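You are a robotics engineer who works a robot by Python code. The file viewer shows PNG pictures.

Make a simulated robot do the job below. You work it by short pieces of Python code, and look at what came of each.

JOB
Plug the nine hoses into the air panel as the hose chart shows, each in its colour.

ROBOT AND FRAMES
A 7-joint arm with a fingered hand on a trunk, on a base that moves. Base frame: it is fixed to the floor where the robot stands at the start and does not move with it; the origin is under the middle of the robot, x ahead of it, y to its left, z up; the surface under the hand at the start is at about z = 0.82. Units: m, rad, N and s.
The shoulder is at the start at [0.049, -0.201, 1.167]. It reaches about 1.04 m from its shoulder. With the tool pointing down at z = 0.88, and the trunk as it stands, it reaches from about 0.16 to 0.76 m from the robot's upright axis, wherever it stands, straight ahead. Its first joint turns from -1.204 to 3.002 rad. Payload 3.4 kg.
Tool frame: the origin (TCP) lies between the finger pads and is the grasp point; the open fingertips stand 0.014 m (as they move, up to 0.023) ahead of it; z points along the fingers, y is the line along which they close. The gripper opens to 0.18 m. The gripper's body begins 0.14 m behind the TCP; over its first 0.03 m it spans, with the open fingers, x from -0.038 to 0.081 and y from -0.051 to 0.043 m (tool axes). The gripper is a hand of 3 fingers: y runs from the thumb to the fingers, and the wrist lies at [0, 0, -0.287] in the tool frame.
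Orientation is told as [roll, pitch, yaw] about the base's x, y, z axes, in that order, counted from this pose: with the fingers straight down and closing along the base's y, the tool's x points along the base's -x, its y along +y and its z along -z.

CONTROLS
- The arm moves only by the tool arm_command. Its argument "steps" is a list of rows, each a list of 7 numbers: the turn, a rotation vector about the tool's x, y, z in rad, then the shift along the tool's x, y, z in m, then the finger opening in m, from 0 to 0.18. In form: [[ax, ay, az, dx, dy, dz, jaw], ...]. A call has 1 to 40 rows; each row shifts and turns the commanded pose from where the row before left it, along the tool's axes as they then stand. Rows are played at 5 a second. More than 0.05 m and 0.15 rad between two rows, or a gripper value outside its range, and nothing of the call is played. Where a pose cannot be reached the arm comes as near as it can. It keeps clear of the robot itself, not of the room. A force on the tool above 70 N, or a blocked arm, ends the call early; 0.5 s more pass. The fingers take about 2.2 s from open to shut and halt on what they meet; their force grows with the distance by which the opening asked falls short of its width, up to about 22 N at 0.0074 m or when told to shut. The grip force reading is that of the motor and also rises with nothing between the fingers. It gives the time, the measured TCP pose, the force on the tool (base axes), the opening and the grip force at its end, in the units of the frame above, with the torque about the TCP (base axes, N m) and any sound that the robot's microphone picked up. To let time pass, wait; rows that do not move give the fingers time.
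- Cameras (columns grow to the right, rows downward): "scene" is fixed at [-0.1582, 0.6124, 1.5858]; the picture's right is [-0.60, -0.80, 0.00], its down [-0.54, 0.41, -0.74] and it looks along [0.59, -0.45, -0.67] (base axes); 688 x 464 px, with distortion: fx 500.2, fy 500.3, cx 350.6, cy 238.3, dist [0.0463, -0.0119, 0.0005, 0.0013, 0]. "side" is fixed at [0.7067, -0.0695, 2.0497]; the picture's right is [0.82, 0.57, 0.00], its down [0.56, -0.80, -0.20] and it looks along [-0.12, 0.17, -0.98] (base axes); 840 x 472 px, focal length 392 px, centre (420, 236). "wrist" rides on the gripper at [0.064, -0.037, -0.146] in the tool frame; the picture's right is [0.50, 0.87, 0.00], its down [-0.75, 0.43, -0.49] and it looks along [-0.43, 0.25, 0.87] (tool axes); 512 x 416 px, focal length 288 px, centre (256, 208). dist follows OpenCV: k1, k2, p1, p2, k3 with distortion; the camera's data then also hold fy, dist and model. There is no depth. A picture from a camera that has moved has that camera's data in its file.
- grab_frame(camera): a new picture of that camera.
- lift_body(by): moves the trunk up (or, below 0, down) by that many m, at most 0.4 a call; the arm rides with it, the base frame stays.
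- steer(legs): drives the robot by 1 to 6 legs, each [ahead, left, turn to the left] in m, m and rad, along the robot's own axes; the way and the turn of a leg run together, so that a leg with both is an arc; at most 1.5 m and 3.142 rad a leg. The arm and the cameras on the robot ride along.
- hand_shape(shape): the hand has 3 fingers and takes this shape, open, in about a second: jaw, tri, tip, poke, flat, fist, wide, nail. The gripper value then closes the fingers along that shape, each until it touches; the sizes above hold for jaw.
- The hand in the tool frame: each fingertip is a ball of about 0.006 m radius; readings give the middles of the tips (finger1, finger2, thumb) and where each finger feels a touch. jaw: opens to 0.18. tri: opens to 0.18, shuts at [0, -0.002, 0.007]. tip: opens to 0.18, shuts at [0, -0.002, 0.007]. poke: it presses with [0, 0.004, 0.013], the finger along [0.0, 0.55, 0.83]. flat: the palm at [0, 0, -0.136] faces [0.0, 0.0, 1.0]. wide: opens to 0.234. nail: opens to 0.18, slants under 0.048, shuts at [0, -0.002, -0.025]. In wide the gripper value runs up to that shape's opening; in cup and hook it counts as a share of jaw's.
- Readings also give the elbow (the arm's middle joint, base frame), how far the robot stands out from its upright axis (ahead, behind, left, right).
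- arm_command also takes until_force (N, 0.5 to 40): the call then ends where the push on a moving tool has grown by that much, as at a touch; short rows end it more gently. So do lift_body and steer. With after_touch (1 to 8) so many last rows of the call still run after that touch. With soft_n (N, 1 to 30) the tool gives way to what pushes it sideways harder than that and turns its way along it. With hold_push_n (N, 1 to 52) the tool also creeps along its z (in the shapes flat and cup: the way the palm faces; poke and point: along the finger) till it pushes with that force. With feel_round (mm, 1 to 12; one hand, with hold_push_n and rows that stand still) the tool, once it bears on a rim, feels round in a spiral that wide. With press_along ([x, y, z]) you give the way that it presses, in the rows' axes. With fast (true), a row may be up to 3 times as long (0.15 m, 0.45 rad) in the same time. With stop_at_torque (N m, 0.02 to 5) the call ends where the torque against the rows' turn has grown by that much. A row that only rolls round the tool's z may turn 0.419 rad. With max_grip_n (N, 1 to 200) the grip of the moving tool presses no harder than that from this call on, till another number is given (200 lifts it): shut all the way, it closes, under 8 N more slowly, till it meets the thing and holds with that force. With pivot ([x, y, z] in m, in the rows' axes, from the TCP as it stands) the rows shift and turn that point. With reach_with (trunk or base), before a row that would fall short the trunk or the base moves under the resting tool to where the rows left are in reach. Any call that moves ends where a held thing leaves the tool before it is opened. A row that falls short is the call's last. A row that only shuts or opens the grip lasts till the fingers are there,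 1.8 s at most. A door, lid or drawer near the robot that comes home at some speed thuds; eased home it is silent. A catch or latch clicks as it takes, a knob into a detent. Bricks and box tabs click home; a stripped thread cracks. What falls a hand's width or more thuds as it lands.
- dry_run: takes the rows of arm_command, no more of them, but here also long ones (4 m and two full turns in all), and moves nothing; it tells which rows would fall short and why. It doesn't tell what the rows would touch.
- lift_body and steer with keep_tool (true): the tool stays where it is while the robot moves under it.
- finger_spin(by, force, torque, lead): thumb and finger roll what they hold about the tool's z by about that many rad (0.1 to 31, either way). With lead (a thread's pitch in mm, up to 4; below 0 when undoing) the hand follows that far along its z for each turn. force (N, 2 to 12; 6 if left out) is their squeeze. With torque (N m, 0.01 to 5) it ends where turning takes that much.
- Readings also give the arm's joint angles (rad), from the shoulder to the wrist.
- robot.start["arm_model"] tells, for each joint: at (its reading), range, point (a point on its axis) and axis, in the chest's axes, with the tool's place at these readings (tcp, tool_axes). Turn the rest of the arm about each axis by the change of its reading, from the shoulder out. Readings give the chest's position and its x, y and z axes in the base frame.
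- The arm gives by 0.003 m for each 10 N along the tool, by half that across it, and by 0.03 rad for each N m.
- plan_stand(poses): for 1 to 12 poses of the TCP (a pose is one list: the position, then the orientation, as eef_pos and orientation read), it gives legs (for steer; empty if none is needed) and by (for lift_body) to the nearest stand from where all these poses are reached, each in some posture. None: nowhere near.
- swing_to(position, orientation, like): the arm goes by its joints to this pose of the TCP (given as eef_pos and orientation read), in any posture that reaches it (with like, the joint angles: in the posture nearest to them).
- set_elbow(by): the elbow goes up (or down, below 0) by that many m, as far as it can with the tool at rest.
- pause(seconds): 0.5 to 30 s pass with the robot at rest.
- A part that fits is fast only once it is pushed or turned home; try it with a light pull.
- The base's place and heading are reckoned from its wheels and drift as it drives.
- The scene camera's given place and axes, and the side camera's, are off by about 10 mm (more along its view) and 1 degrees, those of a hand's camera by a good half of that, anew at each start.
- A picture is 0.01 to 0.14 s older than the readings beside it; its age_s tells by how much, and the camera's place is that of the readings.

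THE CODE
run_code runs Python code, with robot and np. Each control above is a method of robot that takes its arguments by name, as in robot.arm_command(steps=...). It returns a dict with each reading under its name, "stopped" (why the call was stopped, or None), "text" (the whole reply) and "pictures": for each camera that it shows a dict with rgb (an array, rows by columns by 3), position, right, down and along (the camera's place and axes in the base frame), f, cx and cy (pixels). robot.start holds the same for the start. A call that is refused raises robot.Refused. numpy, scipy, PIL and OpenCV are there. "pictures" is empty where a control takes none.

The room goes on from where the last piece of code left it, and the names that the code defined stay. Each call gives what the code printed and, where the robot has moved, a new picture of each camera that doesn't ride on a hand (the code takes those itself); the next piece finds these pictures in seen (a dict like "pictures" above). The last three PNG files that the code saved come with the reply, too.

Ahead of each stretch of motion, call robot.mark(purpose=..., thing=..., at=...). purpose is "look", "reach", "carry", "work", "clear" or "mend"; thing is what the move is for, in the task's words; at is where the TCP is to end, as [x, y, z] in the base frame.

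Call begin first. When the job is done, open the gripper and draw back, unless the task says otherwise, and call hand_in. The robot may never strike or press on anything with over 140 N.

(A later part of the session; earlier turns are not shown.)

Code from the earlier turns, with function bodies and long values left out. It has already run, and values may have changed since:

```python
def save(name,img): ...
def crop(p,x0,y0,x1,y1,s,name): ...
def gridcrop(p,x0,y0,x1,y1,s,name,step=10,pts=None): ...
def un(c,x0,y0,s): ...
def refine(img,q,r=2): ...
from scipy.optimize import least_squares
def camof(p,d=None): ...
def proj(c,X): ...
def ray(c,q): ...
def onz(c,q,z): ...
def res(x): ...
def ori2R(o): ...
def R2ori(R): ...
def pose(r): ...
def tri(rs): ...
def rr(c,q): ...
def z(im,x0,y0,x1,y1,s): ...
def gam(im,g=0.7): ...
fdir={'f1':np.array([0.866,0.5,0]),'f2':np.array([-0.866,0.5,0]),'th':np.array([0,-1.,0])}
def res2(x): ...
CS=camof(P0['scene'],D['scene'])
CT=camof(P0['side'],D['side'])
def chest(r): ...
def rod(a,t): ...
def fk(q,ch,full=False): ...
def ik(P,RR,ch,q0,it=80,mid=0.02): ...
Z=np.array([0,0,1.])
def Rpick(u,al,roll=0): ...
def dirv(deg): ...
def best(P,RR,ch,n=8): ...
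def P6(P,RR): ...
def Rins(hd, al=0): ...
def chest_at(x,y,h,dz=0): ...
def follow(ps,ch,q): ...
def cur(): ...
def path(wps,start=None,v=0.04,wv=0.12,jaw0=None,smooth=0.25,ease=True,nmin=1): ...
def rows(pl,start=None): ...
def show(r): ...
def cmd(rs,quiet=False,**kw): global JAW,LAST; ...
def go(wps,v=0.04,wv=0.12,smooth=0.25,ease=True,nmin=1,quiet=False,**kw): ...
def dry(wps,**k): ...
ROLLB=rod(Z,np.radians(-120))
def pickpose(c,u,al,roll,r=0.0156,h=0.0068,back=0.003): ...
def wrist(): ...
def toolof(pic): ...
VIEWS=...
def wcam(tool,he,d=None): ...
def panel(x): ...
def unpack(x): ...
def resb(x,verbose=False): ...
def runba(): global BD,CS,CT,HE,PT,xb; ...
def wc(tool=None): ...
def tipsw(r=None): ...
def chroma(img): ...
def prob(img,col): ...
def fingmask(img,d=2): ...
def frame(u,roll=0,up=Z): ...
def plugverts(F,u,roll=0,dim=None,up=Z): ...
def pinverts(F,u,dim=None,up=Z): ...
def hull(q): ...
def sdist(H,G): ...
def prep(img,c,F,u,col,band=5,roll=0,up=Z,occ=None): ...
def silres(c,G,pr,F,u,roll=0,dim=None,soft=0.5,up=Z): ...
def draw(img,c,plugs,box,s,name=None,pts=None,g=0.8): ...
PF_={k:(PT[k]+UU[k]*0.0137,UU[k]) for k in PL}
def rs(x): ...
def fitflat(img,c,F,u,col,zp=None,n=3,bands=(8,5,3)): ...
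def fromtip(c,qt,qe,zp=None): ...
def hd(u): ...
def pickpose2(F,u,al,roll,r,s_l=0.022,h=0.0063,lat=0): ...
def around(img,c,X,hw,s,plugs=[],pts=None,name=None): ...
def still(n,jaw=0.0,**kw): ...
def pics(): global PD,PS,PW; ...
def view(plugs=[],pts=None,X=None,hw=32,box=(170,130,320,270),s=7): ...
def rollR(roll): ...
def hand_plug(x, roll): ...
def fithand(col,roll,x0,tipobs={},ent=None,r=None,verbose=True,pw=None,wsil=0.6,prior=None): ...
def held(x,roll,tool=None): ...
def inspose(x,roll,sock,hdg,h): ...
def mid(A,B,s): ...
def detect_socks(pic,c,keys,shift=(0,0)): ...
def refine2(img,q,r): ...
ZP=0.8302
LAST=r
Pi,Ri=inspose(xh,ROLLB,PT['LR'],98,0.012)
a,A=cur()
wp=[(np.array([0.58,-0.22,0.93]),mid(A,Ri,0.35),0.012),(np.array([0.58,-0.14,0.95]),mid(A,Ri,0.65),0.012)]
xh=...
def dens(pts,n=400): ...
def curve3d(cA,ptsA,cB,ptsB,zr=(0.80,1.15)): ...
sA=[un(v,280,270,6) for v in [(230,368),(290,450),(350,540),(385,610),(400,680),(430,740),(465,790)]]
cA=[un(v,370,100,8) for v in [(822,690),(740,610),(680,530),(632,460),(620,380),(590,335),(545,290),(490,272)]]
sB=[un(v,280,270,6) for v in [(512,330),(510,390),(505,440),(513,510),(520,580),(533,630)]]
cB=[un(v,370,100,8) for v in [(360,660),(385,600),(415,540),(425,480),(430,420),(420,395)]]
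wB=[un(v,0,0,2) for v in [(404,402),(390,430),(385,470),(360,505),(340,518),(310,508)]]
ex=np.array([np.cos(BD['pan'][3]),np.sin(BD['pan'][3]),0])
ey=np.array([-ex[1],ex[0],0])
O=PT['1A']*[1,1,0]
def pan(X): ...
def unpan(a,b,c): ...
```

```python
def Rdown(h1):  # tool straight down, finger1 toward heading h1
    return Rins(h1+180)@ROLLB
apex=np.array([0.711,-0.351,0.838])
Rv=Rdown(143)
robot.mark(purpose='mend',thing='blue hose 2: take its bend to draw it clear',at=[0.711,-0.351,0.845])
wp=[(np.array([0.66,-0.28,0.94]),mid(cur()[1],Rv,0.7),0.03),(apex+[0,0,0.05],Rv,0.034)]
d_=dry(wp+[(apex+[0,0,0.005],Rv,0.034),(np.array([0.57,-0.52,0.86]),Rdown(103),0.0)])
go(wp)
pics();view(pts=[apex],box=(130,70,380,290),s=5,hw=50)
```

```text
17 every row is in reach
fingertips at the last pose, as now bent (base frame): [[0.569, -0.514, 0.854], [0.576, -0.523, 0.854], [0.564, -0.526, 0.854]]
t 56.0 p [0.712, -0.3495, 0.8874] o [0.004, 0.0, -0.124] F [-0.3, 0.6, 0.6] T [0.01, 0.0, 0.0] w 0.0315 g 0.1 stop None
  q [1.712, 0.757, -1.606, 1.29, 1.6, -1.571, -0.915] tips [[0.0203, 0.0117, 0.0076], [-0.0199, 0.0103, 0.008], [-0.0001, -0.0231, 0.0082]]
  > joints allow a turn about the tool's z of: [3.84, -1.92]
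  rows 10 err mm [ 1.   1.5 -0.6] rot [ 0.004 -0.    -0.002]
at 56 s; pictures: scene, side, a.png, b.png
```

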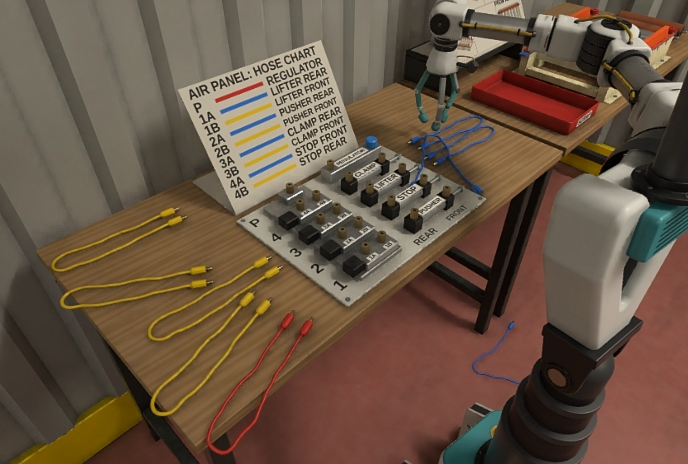

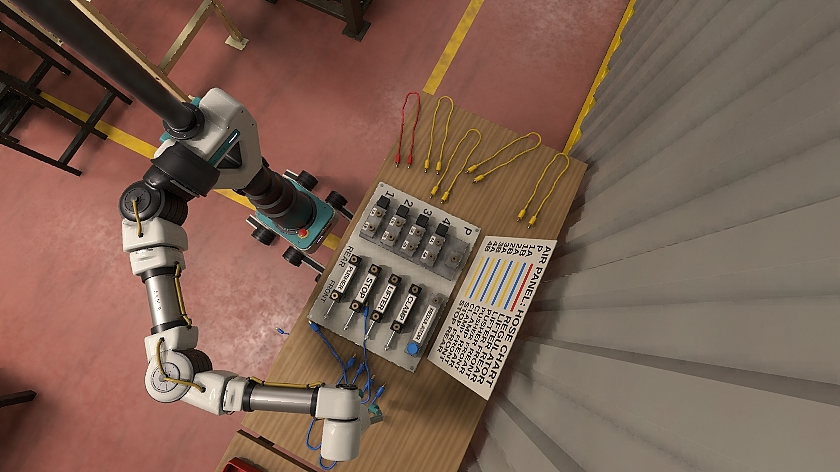

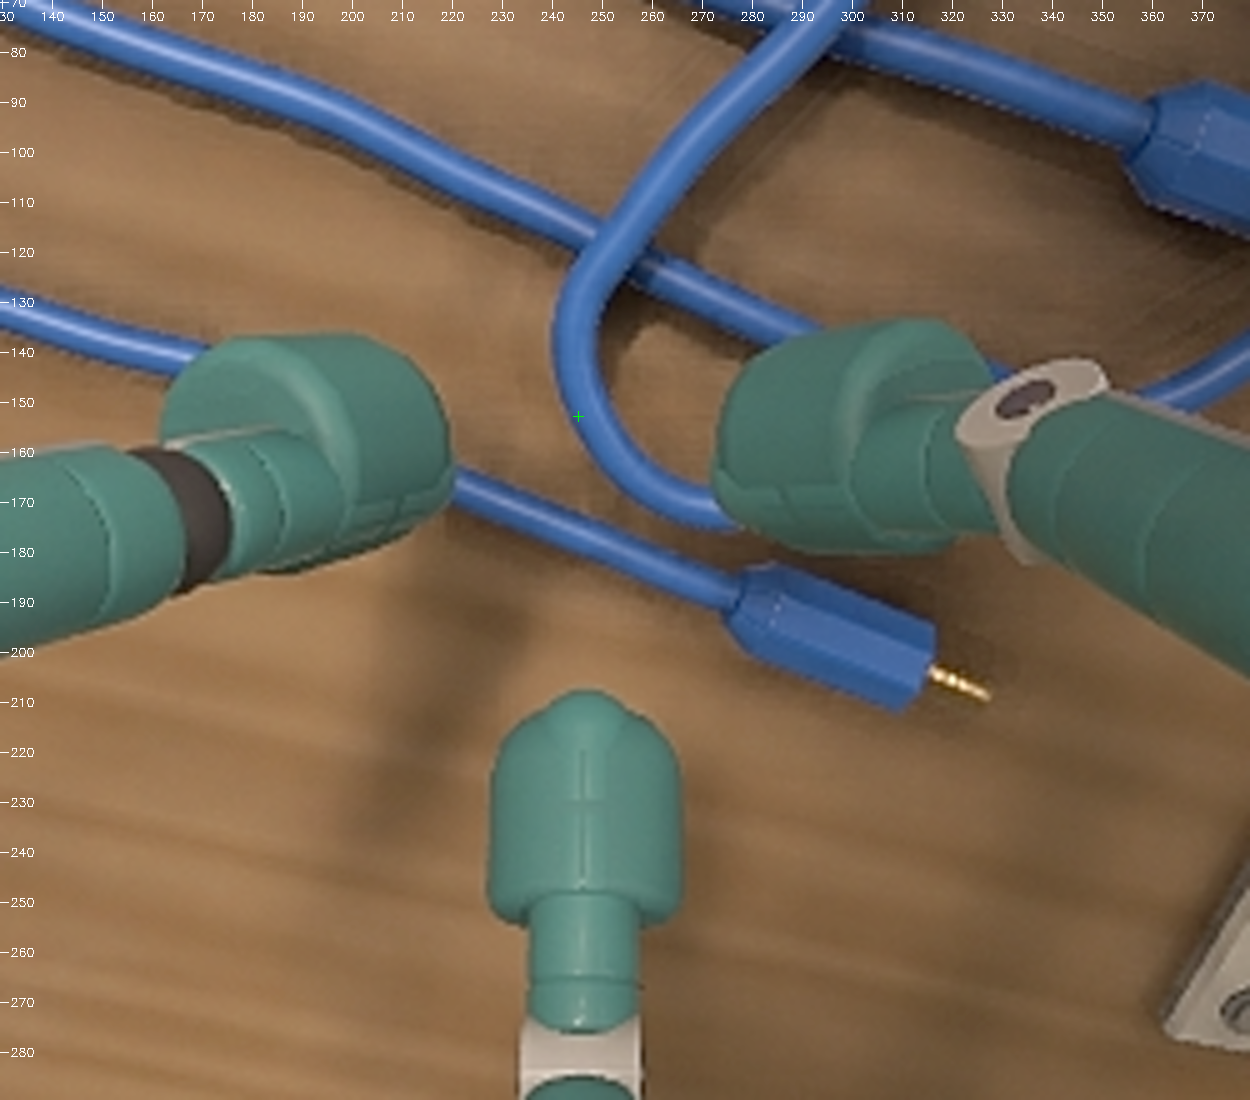

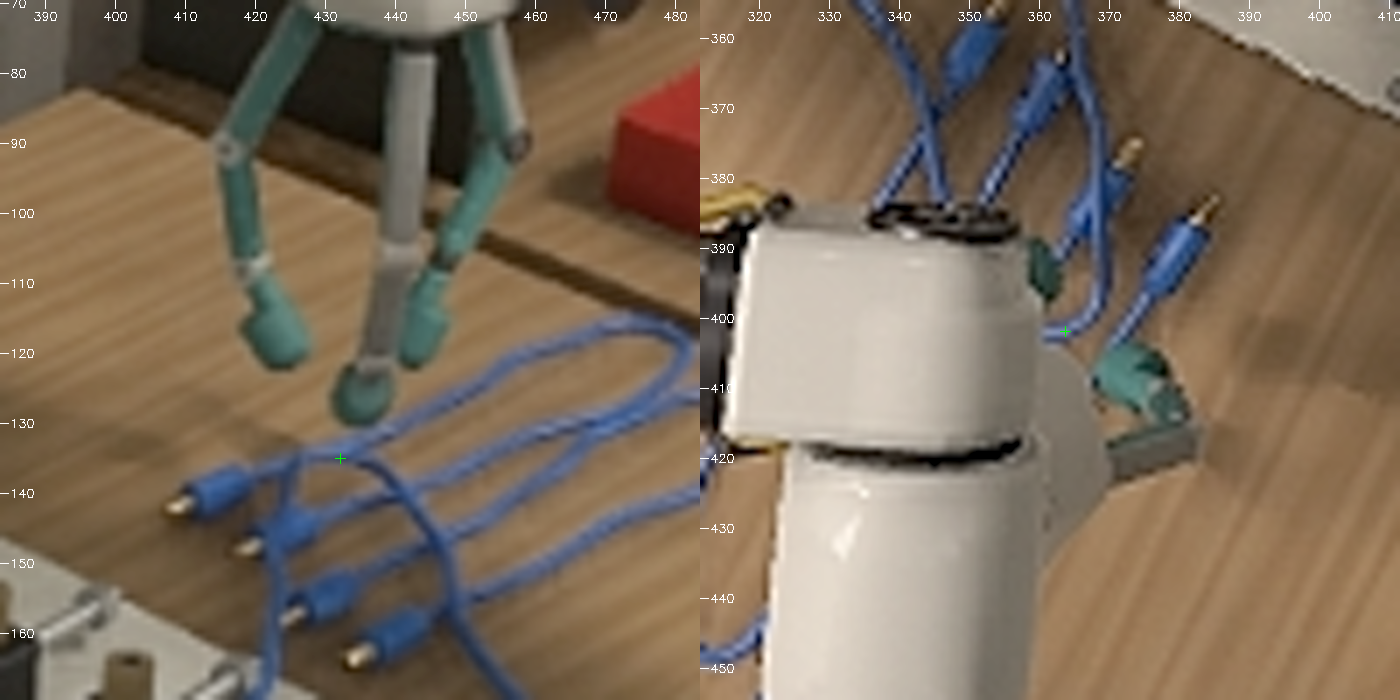

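```python
a,A=cur()
def onfinger(c,q,key):
    n=A@np.cross(fdir[key],Z);d=ray(c,q);X=c['t']+d*((a-c['t'])@n)/(d@n);x=A.T@(X-a);return round(x@fdir[key]*1000,1),round(x[2]*1000,1)
for nm,q in dict(knuckle=(416,91),dist=(419.3,107.7),caprear=(421,113),capfront=(424,121),base=(427,72)).items(): print('f2 scene',nm,onfinger(CS,q,'f2'))
for nm,q in dict(knuckle=un((838,370),0,0,2),dist=un((1025,400),130,70,5)).items(): print('f1 wrist',nm,onfinger(wc(),q,'f1'))
Pa=apex+dirv(143)*0.002+[0,0,0.0055]
go([(Pa,Rv,0.028)],v=0.015)
r=still(4,0.0,max_grip_n=6)
pics();view(box=(130,70,380,290),s=5,hw=50)
```

```text
f2 scene knuckle (np.float64(62.8), np.float64(-69.5))
f2 scene dist (np.float64(47.3), np.float64(-23.6))
f2 scene caprear (np.float64(40.2), np.float64(-9.2))
f2 scene capfront (np.float64(28.2), np.float64(12.5))
f2 scene base (np.float64(37.7), np.float64(-129.3))
f1 wrist knuckle (np.float64(63.0), np.float64(-63.7))
f1 wrist dist (np.float64(49.4), np.float64(-11.4))
t 57.5 p [0.7102, -0.3516, 0.8428] o [0.003, -0.002, -0.124] F [-0.1, 0.2, 0.2] T [-0.02, 0.02, 0.02] w 0.0286 g 0.0 stop None
  q [1.656, 0.763, -1.635, 1.299, 1.578, -1.496, -0.909] tips [[0.0186, 0.01, 0.0078], [-0.0183, 0.0103, 0.0075], [0.0002, -0.0213, 0.0068]]
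  > joints allow a turn about the tool's z of: [3.84, -1.92]
  rows 5 err mm [ 0.8 -1.8 -0.7] rot [ 0.003 -0.002 -0.002]
t 59.3 p [0.7103, -0.3515, 0.8428] o [0.004, -0.001, -0.126] F [-0.4, 0.1, -0.6] T [-0.03, -0.01, 0.0] w 0.0 g 5.7 stop None
  q [1.656, 0.763, -1.634, 1.299, 1.578, -1.494, -0.909] tips [[0.0079, 0.0058, 0.0081], [-0.0072, 0.0042, 0.0084], [-0.0001, -0.007, 0.0084]]
  > mean force: [0.01, -0.17, 0.05]
  > joints allow a turn about the tool's z of: [3.84, -1.92]
at 59 s; pictures: scene, side, a.png, b.png
```

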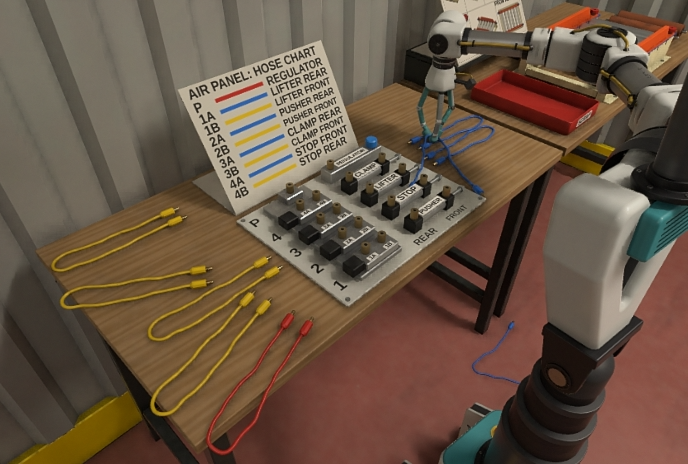

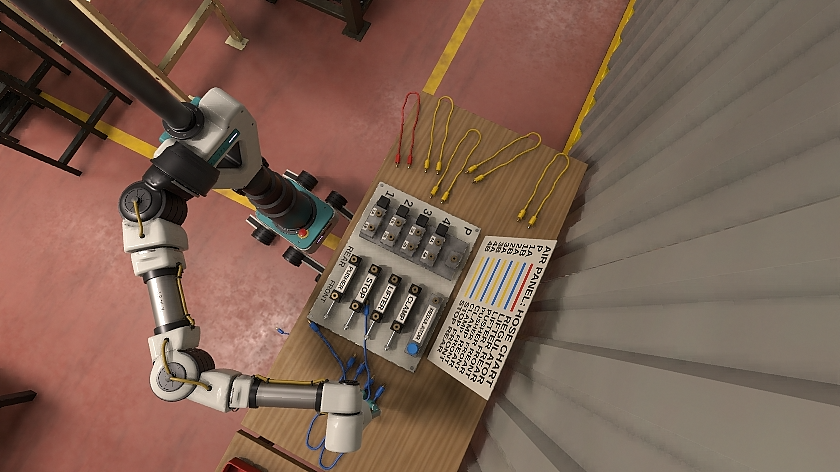

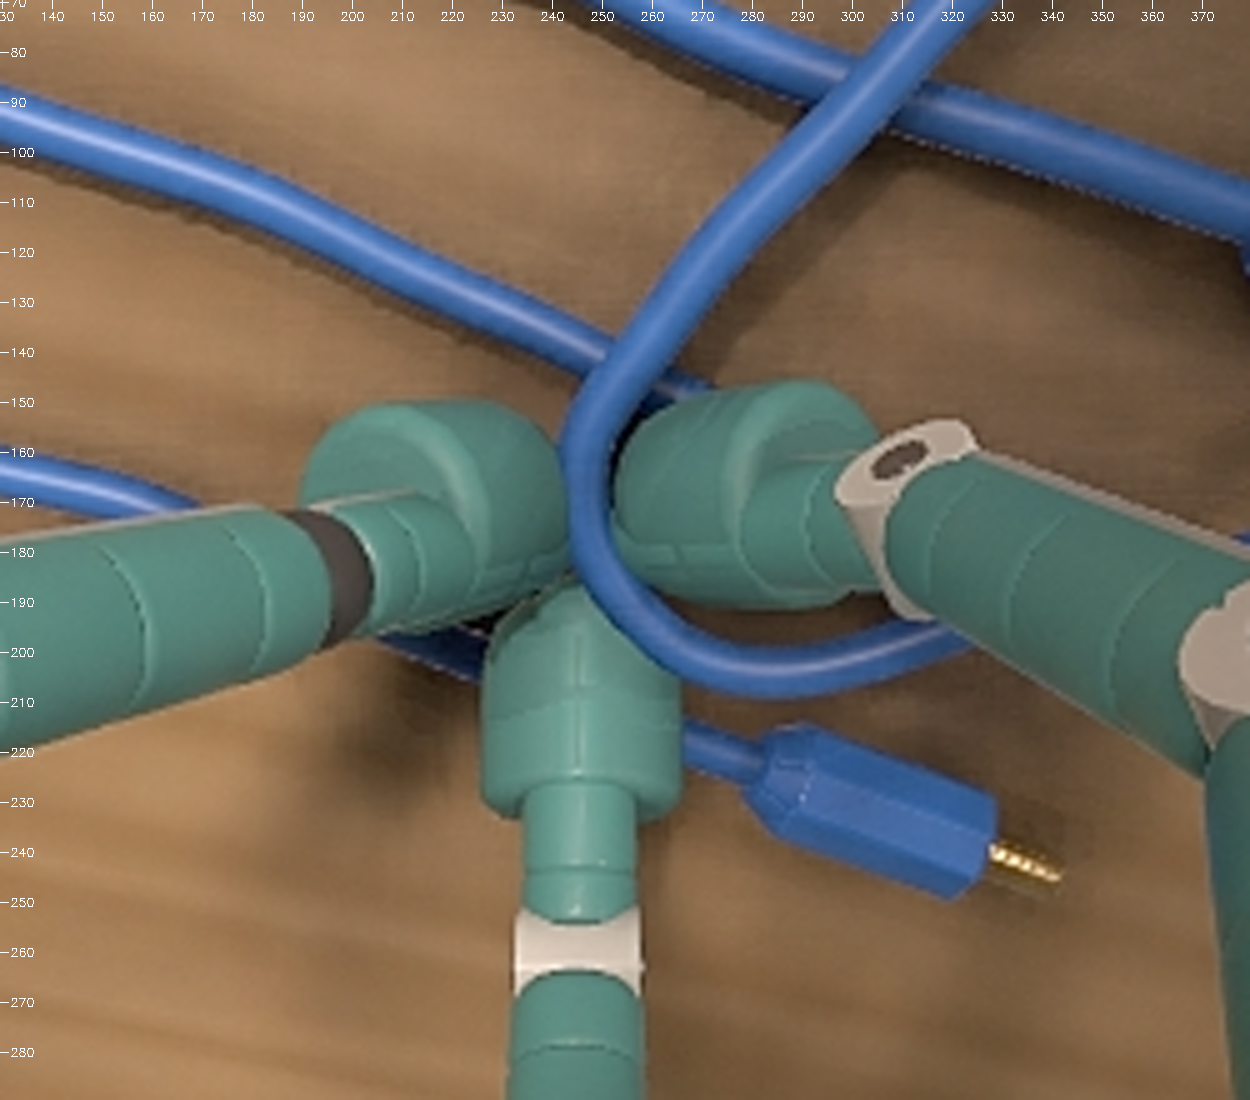

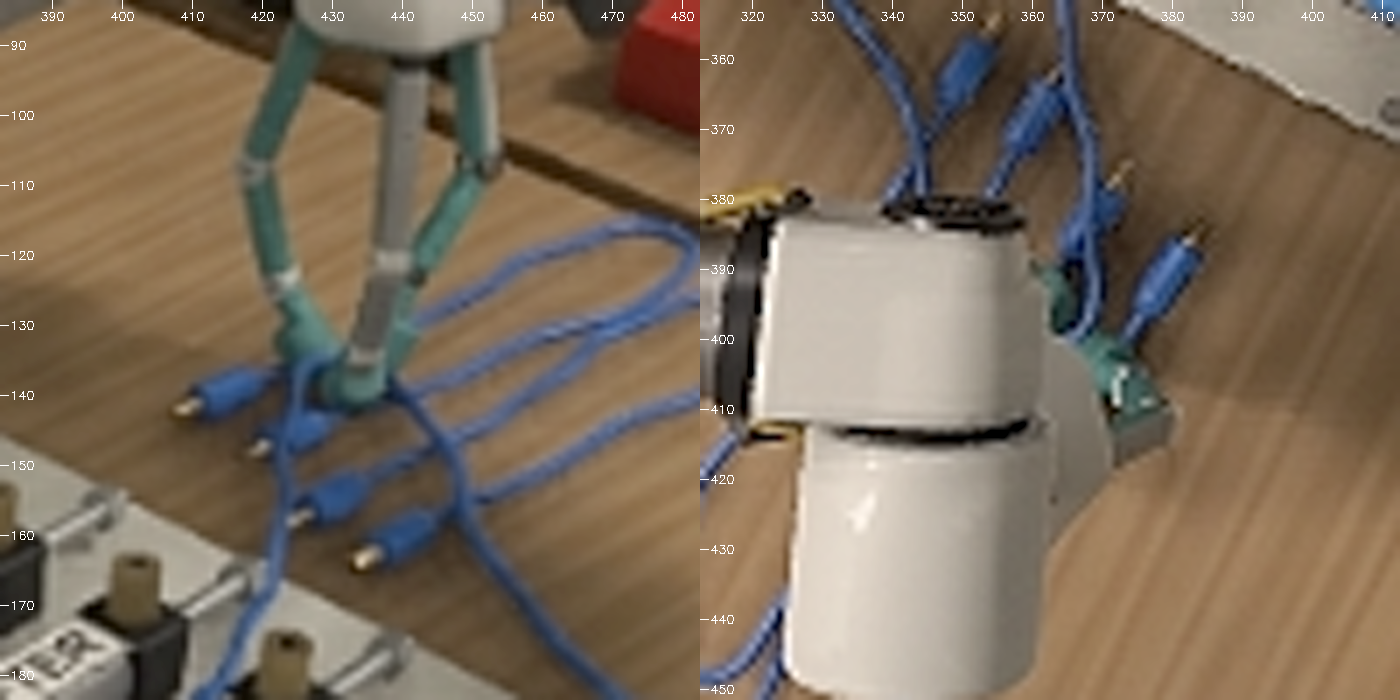

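```python
robot.mark(purpose='mend',thing='blue hose 2: draw its plug out to the plate edge',at=[0.62,-0.485,0.86])
go([(np.array([0.70,-0.39,0.865]),Rdown(135),0.0),(np.array([0.665,-0.44,0.868]),Rdown(125),0.0),(np.array([0.625,-0.475,0.865]),Rdown(117),0.0)],v=0.015)
pics()
draw(PD['rgb'],CT,[],(280,290,420,472),6,'a.png');draw(PS['rgb'],CS,[],(370,100,510,230),8,'b.png');save('c.png',gam(z(PW['rgb'],0,0,512,416,2),0.8))
```

```text
t 62.5 p [0.6252, -0.4744, 0.8658] o [-0.007, 0.002, -0.572] F [0.7, -1.1, -0.5] T [0.03, 0.0, 0.03] w 0.0 g 5.9 stop None
  q [1.688, 1.08, -1.62, 1.511, 1.573, -1.545, -0.569] tips [[0.0079, 0.0058, 0.0081], [-0.0072, 0.0042, 0.0084], [-0.0001, -0.007, 0.0084]]
  > joints allow a turn about the tool's z of: [3.491, -2.269]
  rows 13 err mm [0.2 0.6 0.8] rot [-0.005  0.005  0.004]
at 63 s; pictures: scene, side, a.png, b.png, c.png
```

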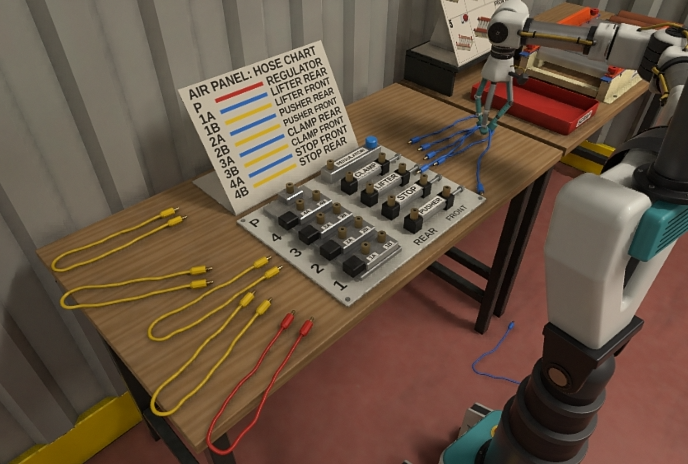

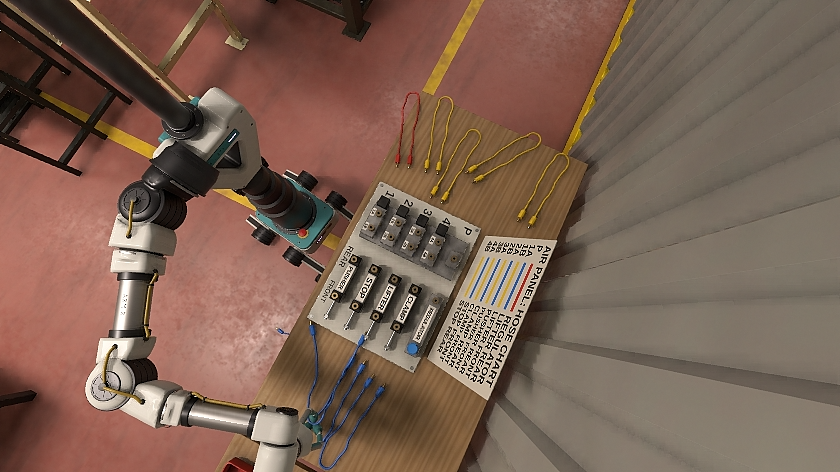

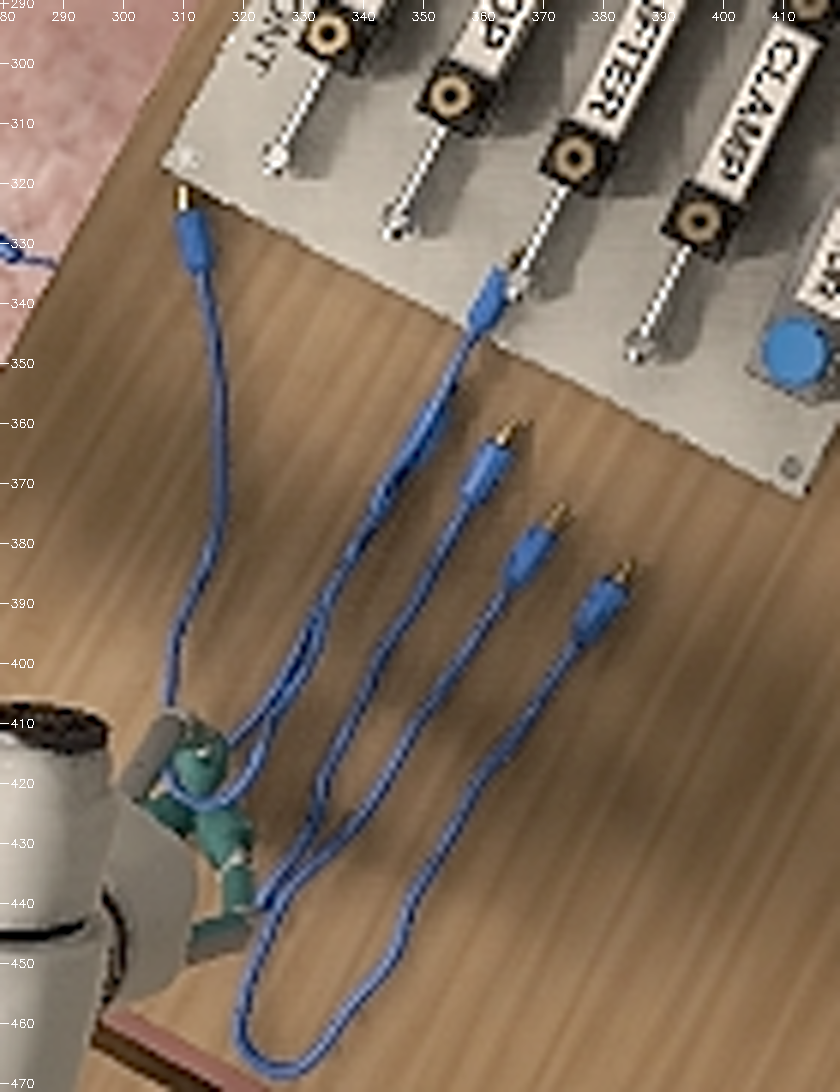

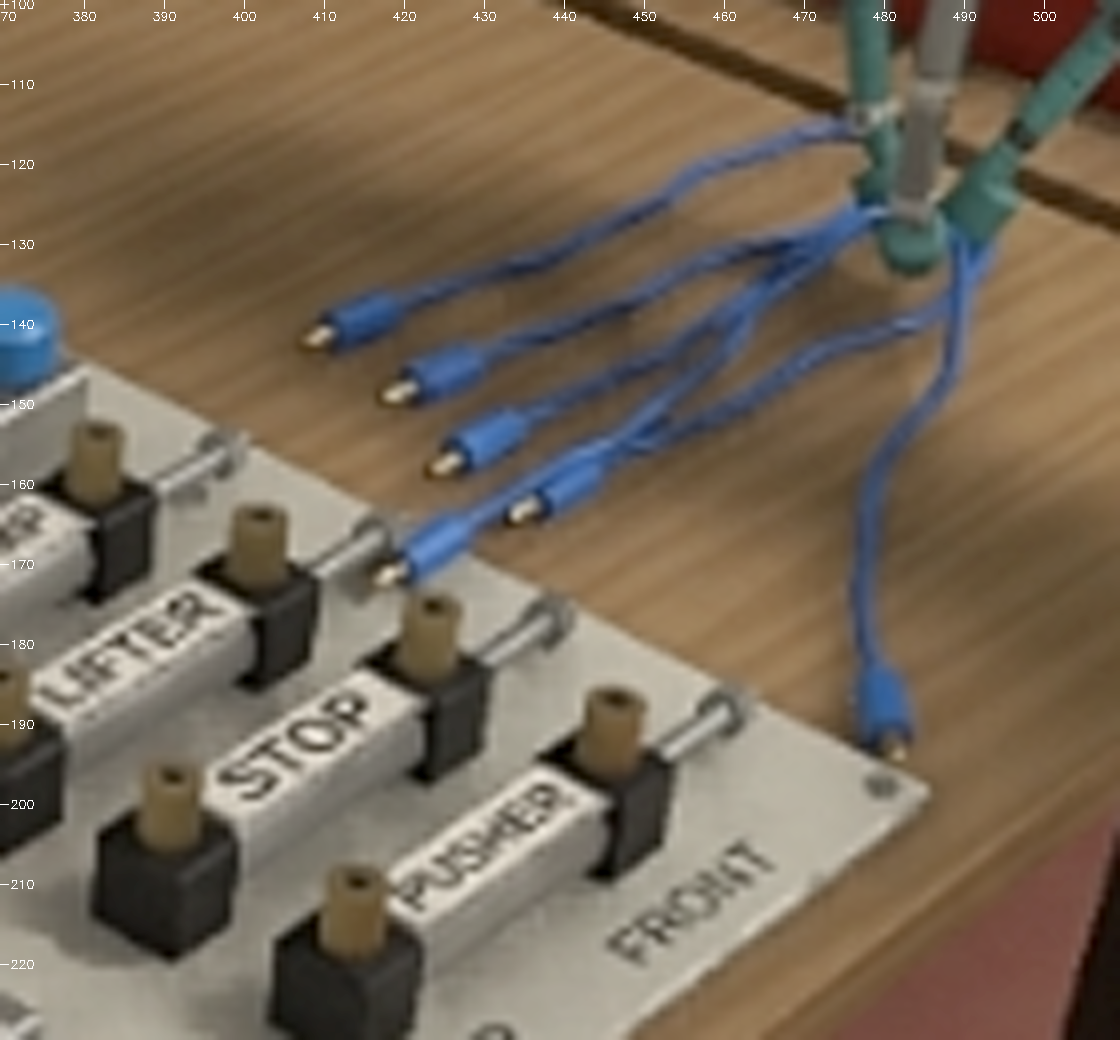

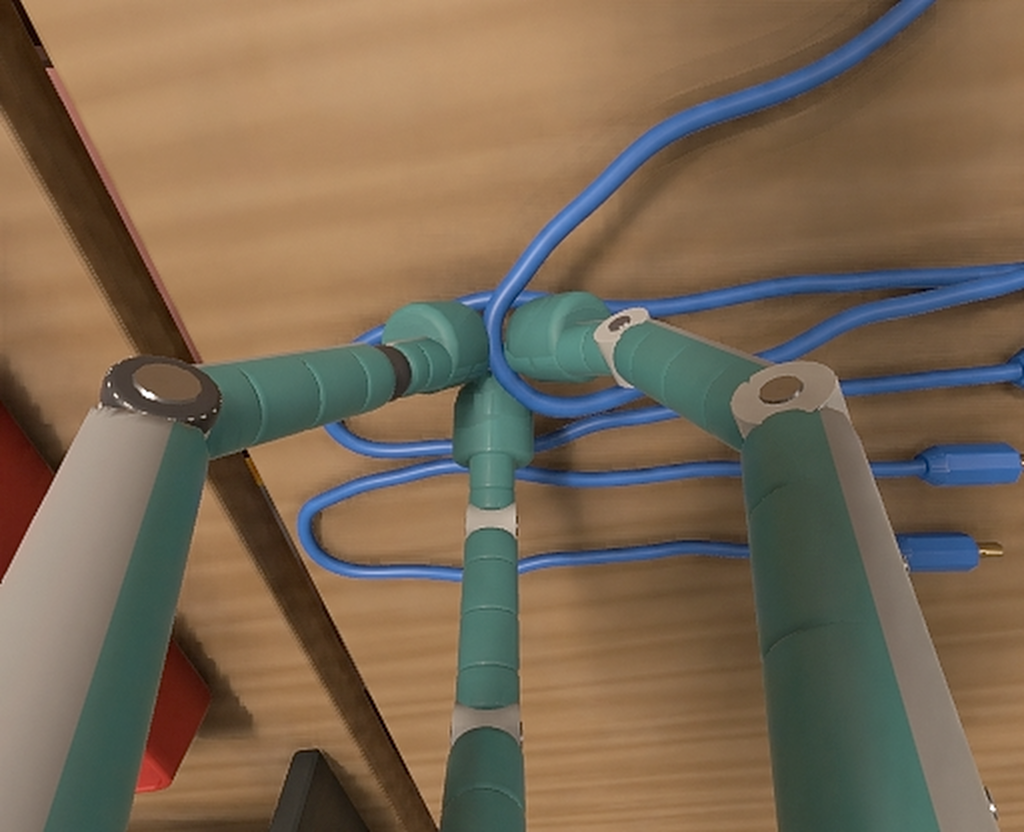

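```python
print('nut ends',pan(tri([rr(CT,un((512,298),280,290,6)),rr(CS,un((382,533),370,100,8))])[0]),pan(tri([rr(CT,un((393,234),280,290,6)),rr(CS,un((562,612),370,100,8))])[0]))
def fitmulti(views,F,u,col,free=False,bands=(3,2,2)):
    """views: list of (img,cam); free: also height and pitch"""
    x0=np.array([*F,np.arctan2(u[1],u[0]),np.arcsin(u[2])]);x=x0.copy()
    mk=lambda x:(x[:3],np.array([np.cos(x[3])*np.cos(x[4]),np.sin(x[3])*np.cos(x[4]),np.sin(x[4])]))
    sg=np.array([.01,.01,.01 if free else 1e-5,.3,.3 if free else 1e-4])
    for b,soft in zip(bands,(1.0,0.6,0.5)):
        dat=[prep(im,c,*mk(x),col,band=b,occ=fingmask(im,1)) for im,c in views]
        s=least_squares(lambda y:np.concatenate([silres(c,G,pr,*mk(y),soft=soft)/0.4 for (im,c),(G,pr) in zip(views,dat)]+[(y-x0)/sg]),x,loss='soft_l1',x_scale=[.001,.001,.001,.05,.05]);x=s.x
    return mk(x)
def ends(qs): return tri([rr(c,q) for c,q in qs])
t_,e1=ends([(CT,un((519,248),280,290,6)),(CS,un((376,582),370,100,8))]);e_,e2=ends([(CT,un((477,334),280,290,6)),(CS,un((472,528),370,100,8))])
u=(t_-e_)/np.linalg.norm(t_-e_);F=(t_+e_)/2+u*0.008;print(pan(F),u,e1)
F,u=fitmulti([(PS['rgb'],CS),(PD['rgb'],CT)],F,u,'B',True);print(pan(F),u,hd(u));PF_['B2b']=(F,u)
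view([(F,u)],X=F,hw=25)
```

```text
nut ends [ 0.1379 -0.3542  0.8428] [ 0.0685 -0.3544  0.8455]
[ 0.1268 -0.3492  0.8381] [-0.13    0.9913  0.0226] [np.float64(0.00012832320674704688), np.float64(0.00012832320674712188)]
[ 0.1242 -0.3513  0.8417] [-0.2826  0.9426  0.1777] 106.7
at 63 s; pictures: a.png, b.png
```

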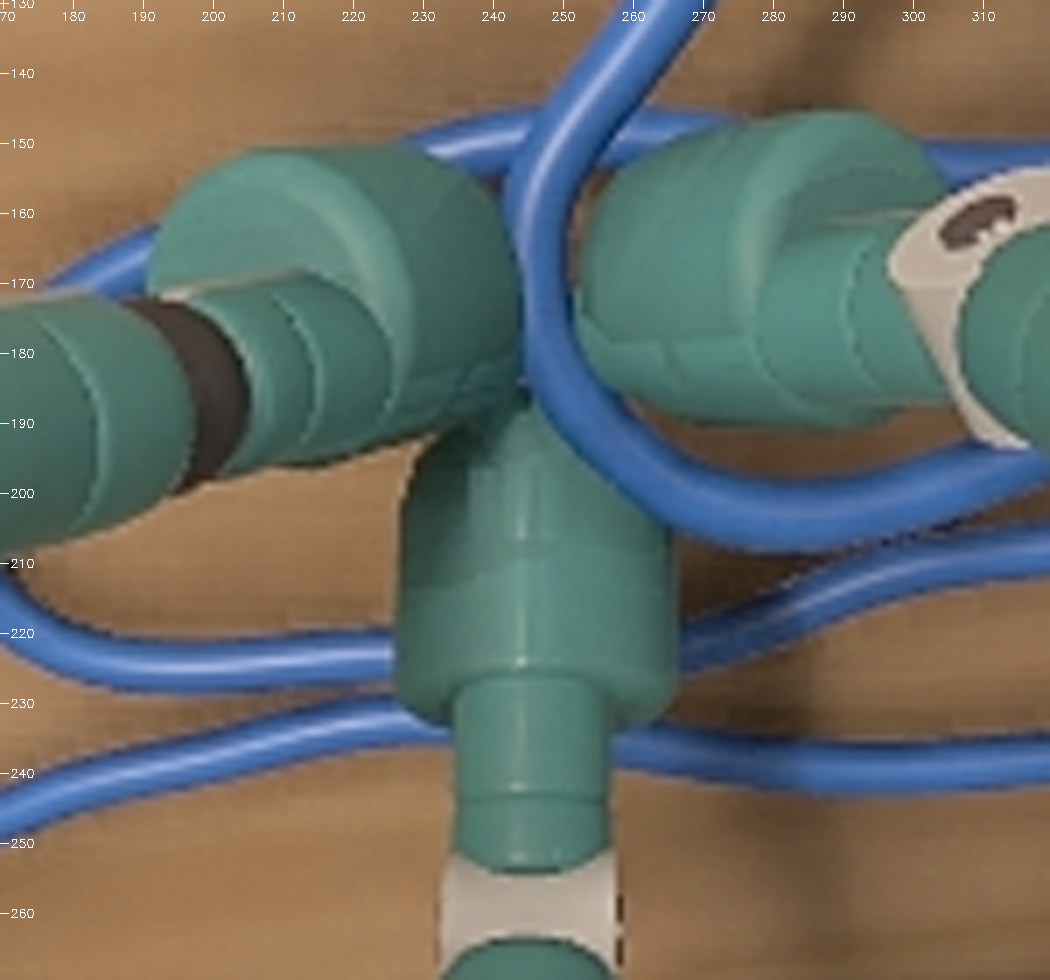

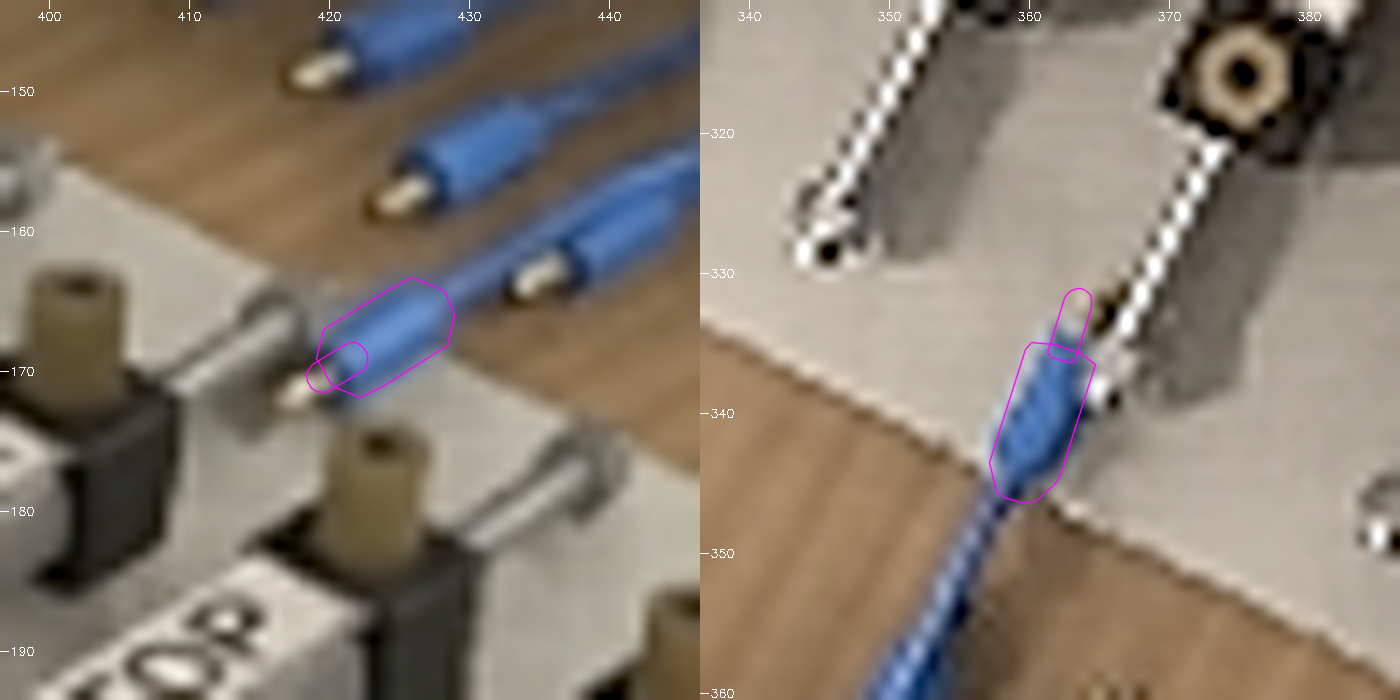

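```python
a,A=cur()
go([(a-ey*0.022+[0,0,-0.017],A,0.0)],v=0.008)
pics()
draw(PD['rgb'],CT,[],(335,320,385,380),16,'a.png');draw(PS['rgb'],CS,[],(405,140,455,190),16,'b.png')
```

```text
t 64.2 p [0.6276, -0.4971, 0.8515] o [-0.009, -0.005, -0.573] F [-0.9, 1.1, 0.1] T [0.0, 0.02, 0.01] w 0.0 g 5.4 stop None
  q [1.656, 1.084, -1.62, 1.457, 1.557, -1.513, -0.625] tips [[0.0079, 0.0058, 0.0081], [-0.0072, 0.0042, 0.0084], [-0.0001, -0.007, 0.0084]]
  > joints allow a turn about the tool's z of: [3.665, -2.269]
  rows 6 err mm [-0.8 -0.9  2.7] rot [-0.005 -0.005 -0.001]
at 64 s; pictures: scene, side, a.png, b.png
```

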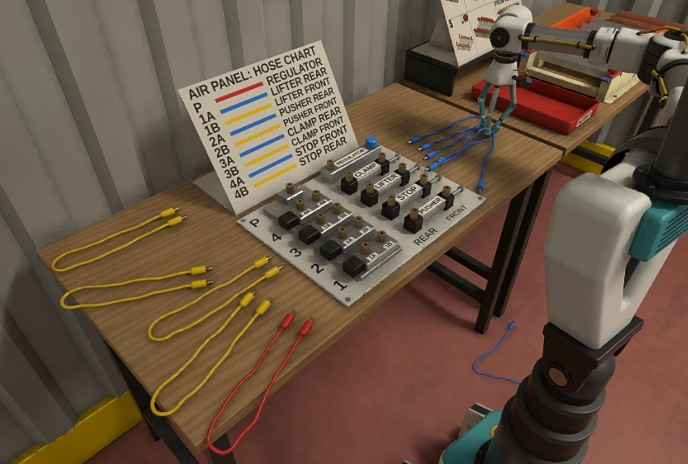

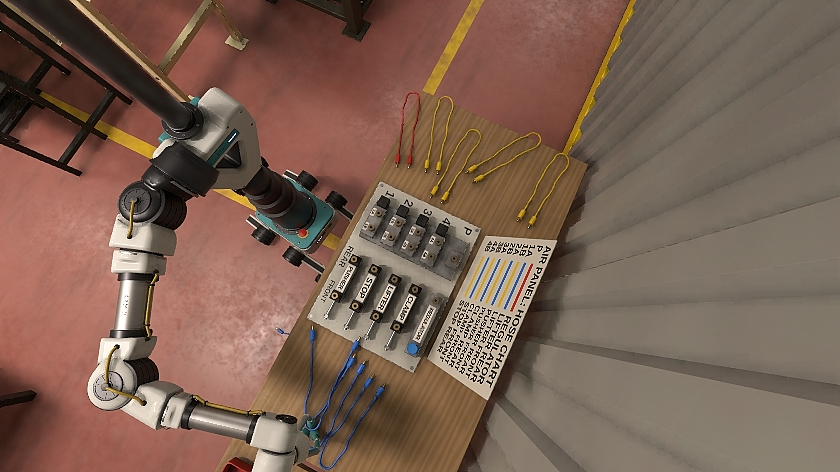

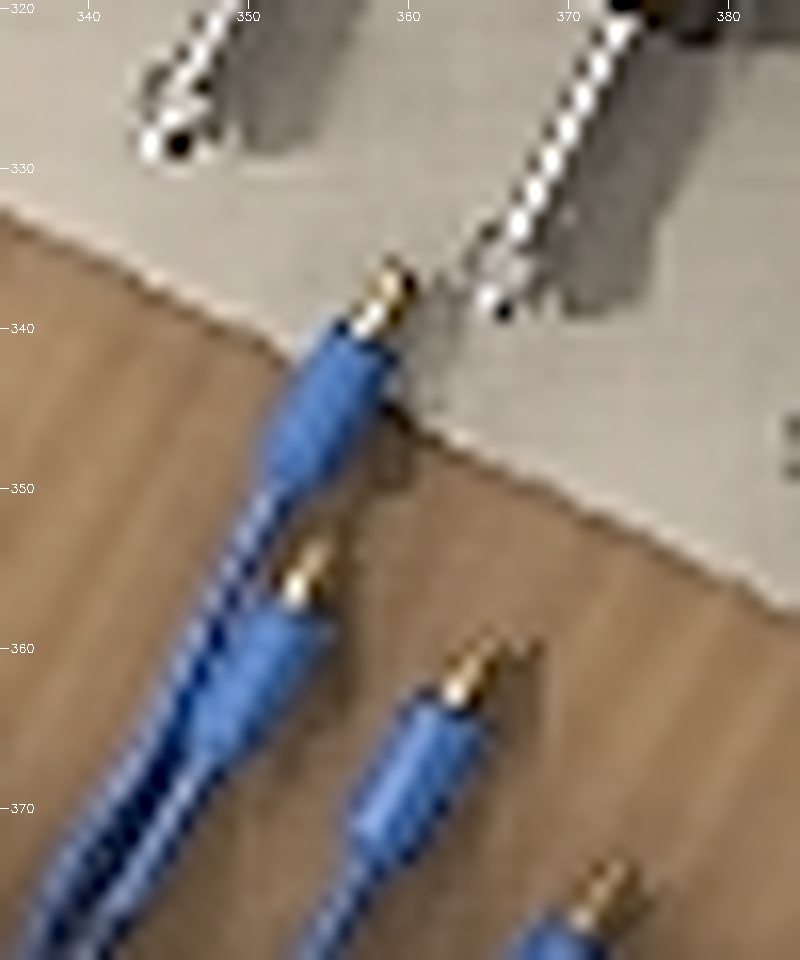

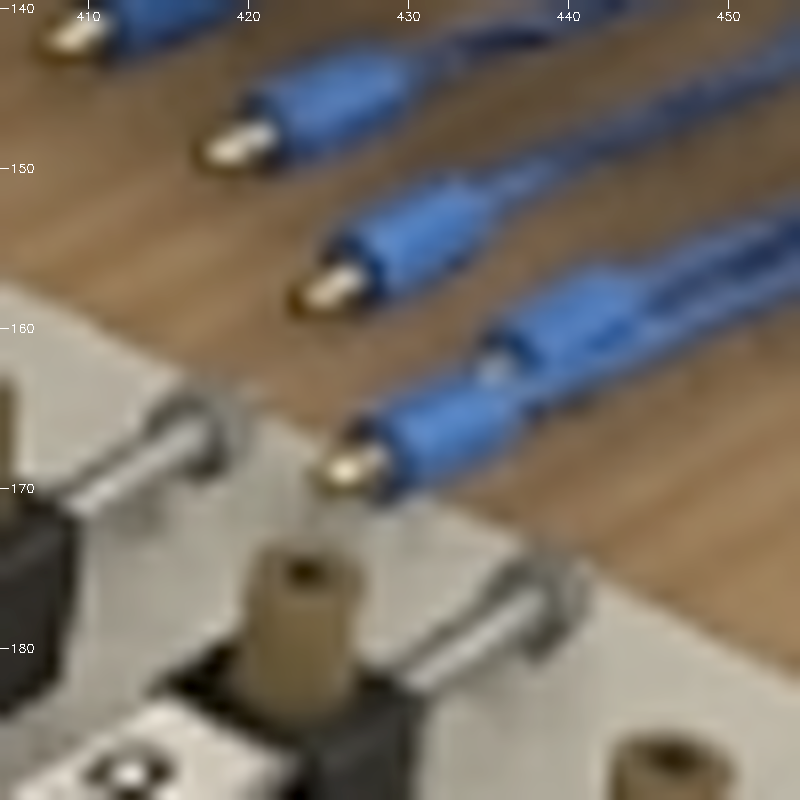

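```python
t_,e1=ends([(CT,(359.6,336)),(CS,(424.2,169.6))]);e_,e2=ends([(CT,(351.6,350.3)),(CS,(437.3,164.8))])
u=(t_-e_)/np.linalg.norm(t_-e_);F=(t_+e_)/2+u*0.008;print(pan(F),u,hd(u));PF_['B2b']=(F,u)
uh=dirv(hd(u))
Pg,Rg=pickpose2(F,uh,np.radians(45),ROLLB,0.021,s_l=0.021)
robot.mark(purpose='clear',thing='blue hose 2: let go of the bend',at=[float(x) for x in cur()[0]+[0,0,0.03]])
a,A=cur()
go([(a+[0,0,-0.004],A,0.026)],ease=False,nmin=3,quiet=True)
robot.mark(purpose='reach',thing='blue hose 2, first plug',at=[float(x) for x in Pg])
go([(a+[0,0.01,0.04],A,0.03),(np.array([0.595,-0.33,0.90]),mid(A,Rg,0.8),0.03),(Pg+[0,0,0.032],Rg,0.03)],v=0.035)
pics();view([(F,u)],box=(150,100,350,290),s=6)
```

```text
[ 0.1161 -0.3709  0.8395] [-0.0605  0.9901  0.1264] 93.5
t 68.5 p [0.5945, -0.2411, 0.8737] o [0.47, 0.665, -0.821] F [0.2, -0.7, 0.6] T [-0.02, 0.0, -0.02] w 0.0295 g 0.1 stop None
  q [1.525, 1.096, -1.477, 1.571, 2.253, -1.26, -0.25] tips [[0.0185, 0.0109, 0.0073], [-0.0182, 0.0108, 0.0067], [-0.0006, -0.0215, 0.007]]
  > joints allow a turn about the tool's z of: [3.665, -2.793]
  rows 12 err mm [0.1 1.8 0.5] rot [0.008 0.    0.   ]
at 68 s; pictures: scene, side, a.png, b.png
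```

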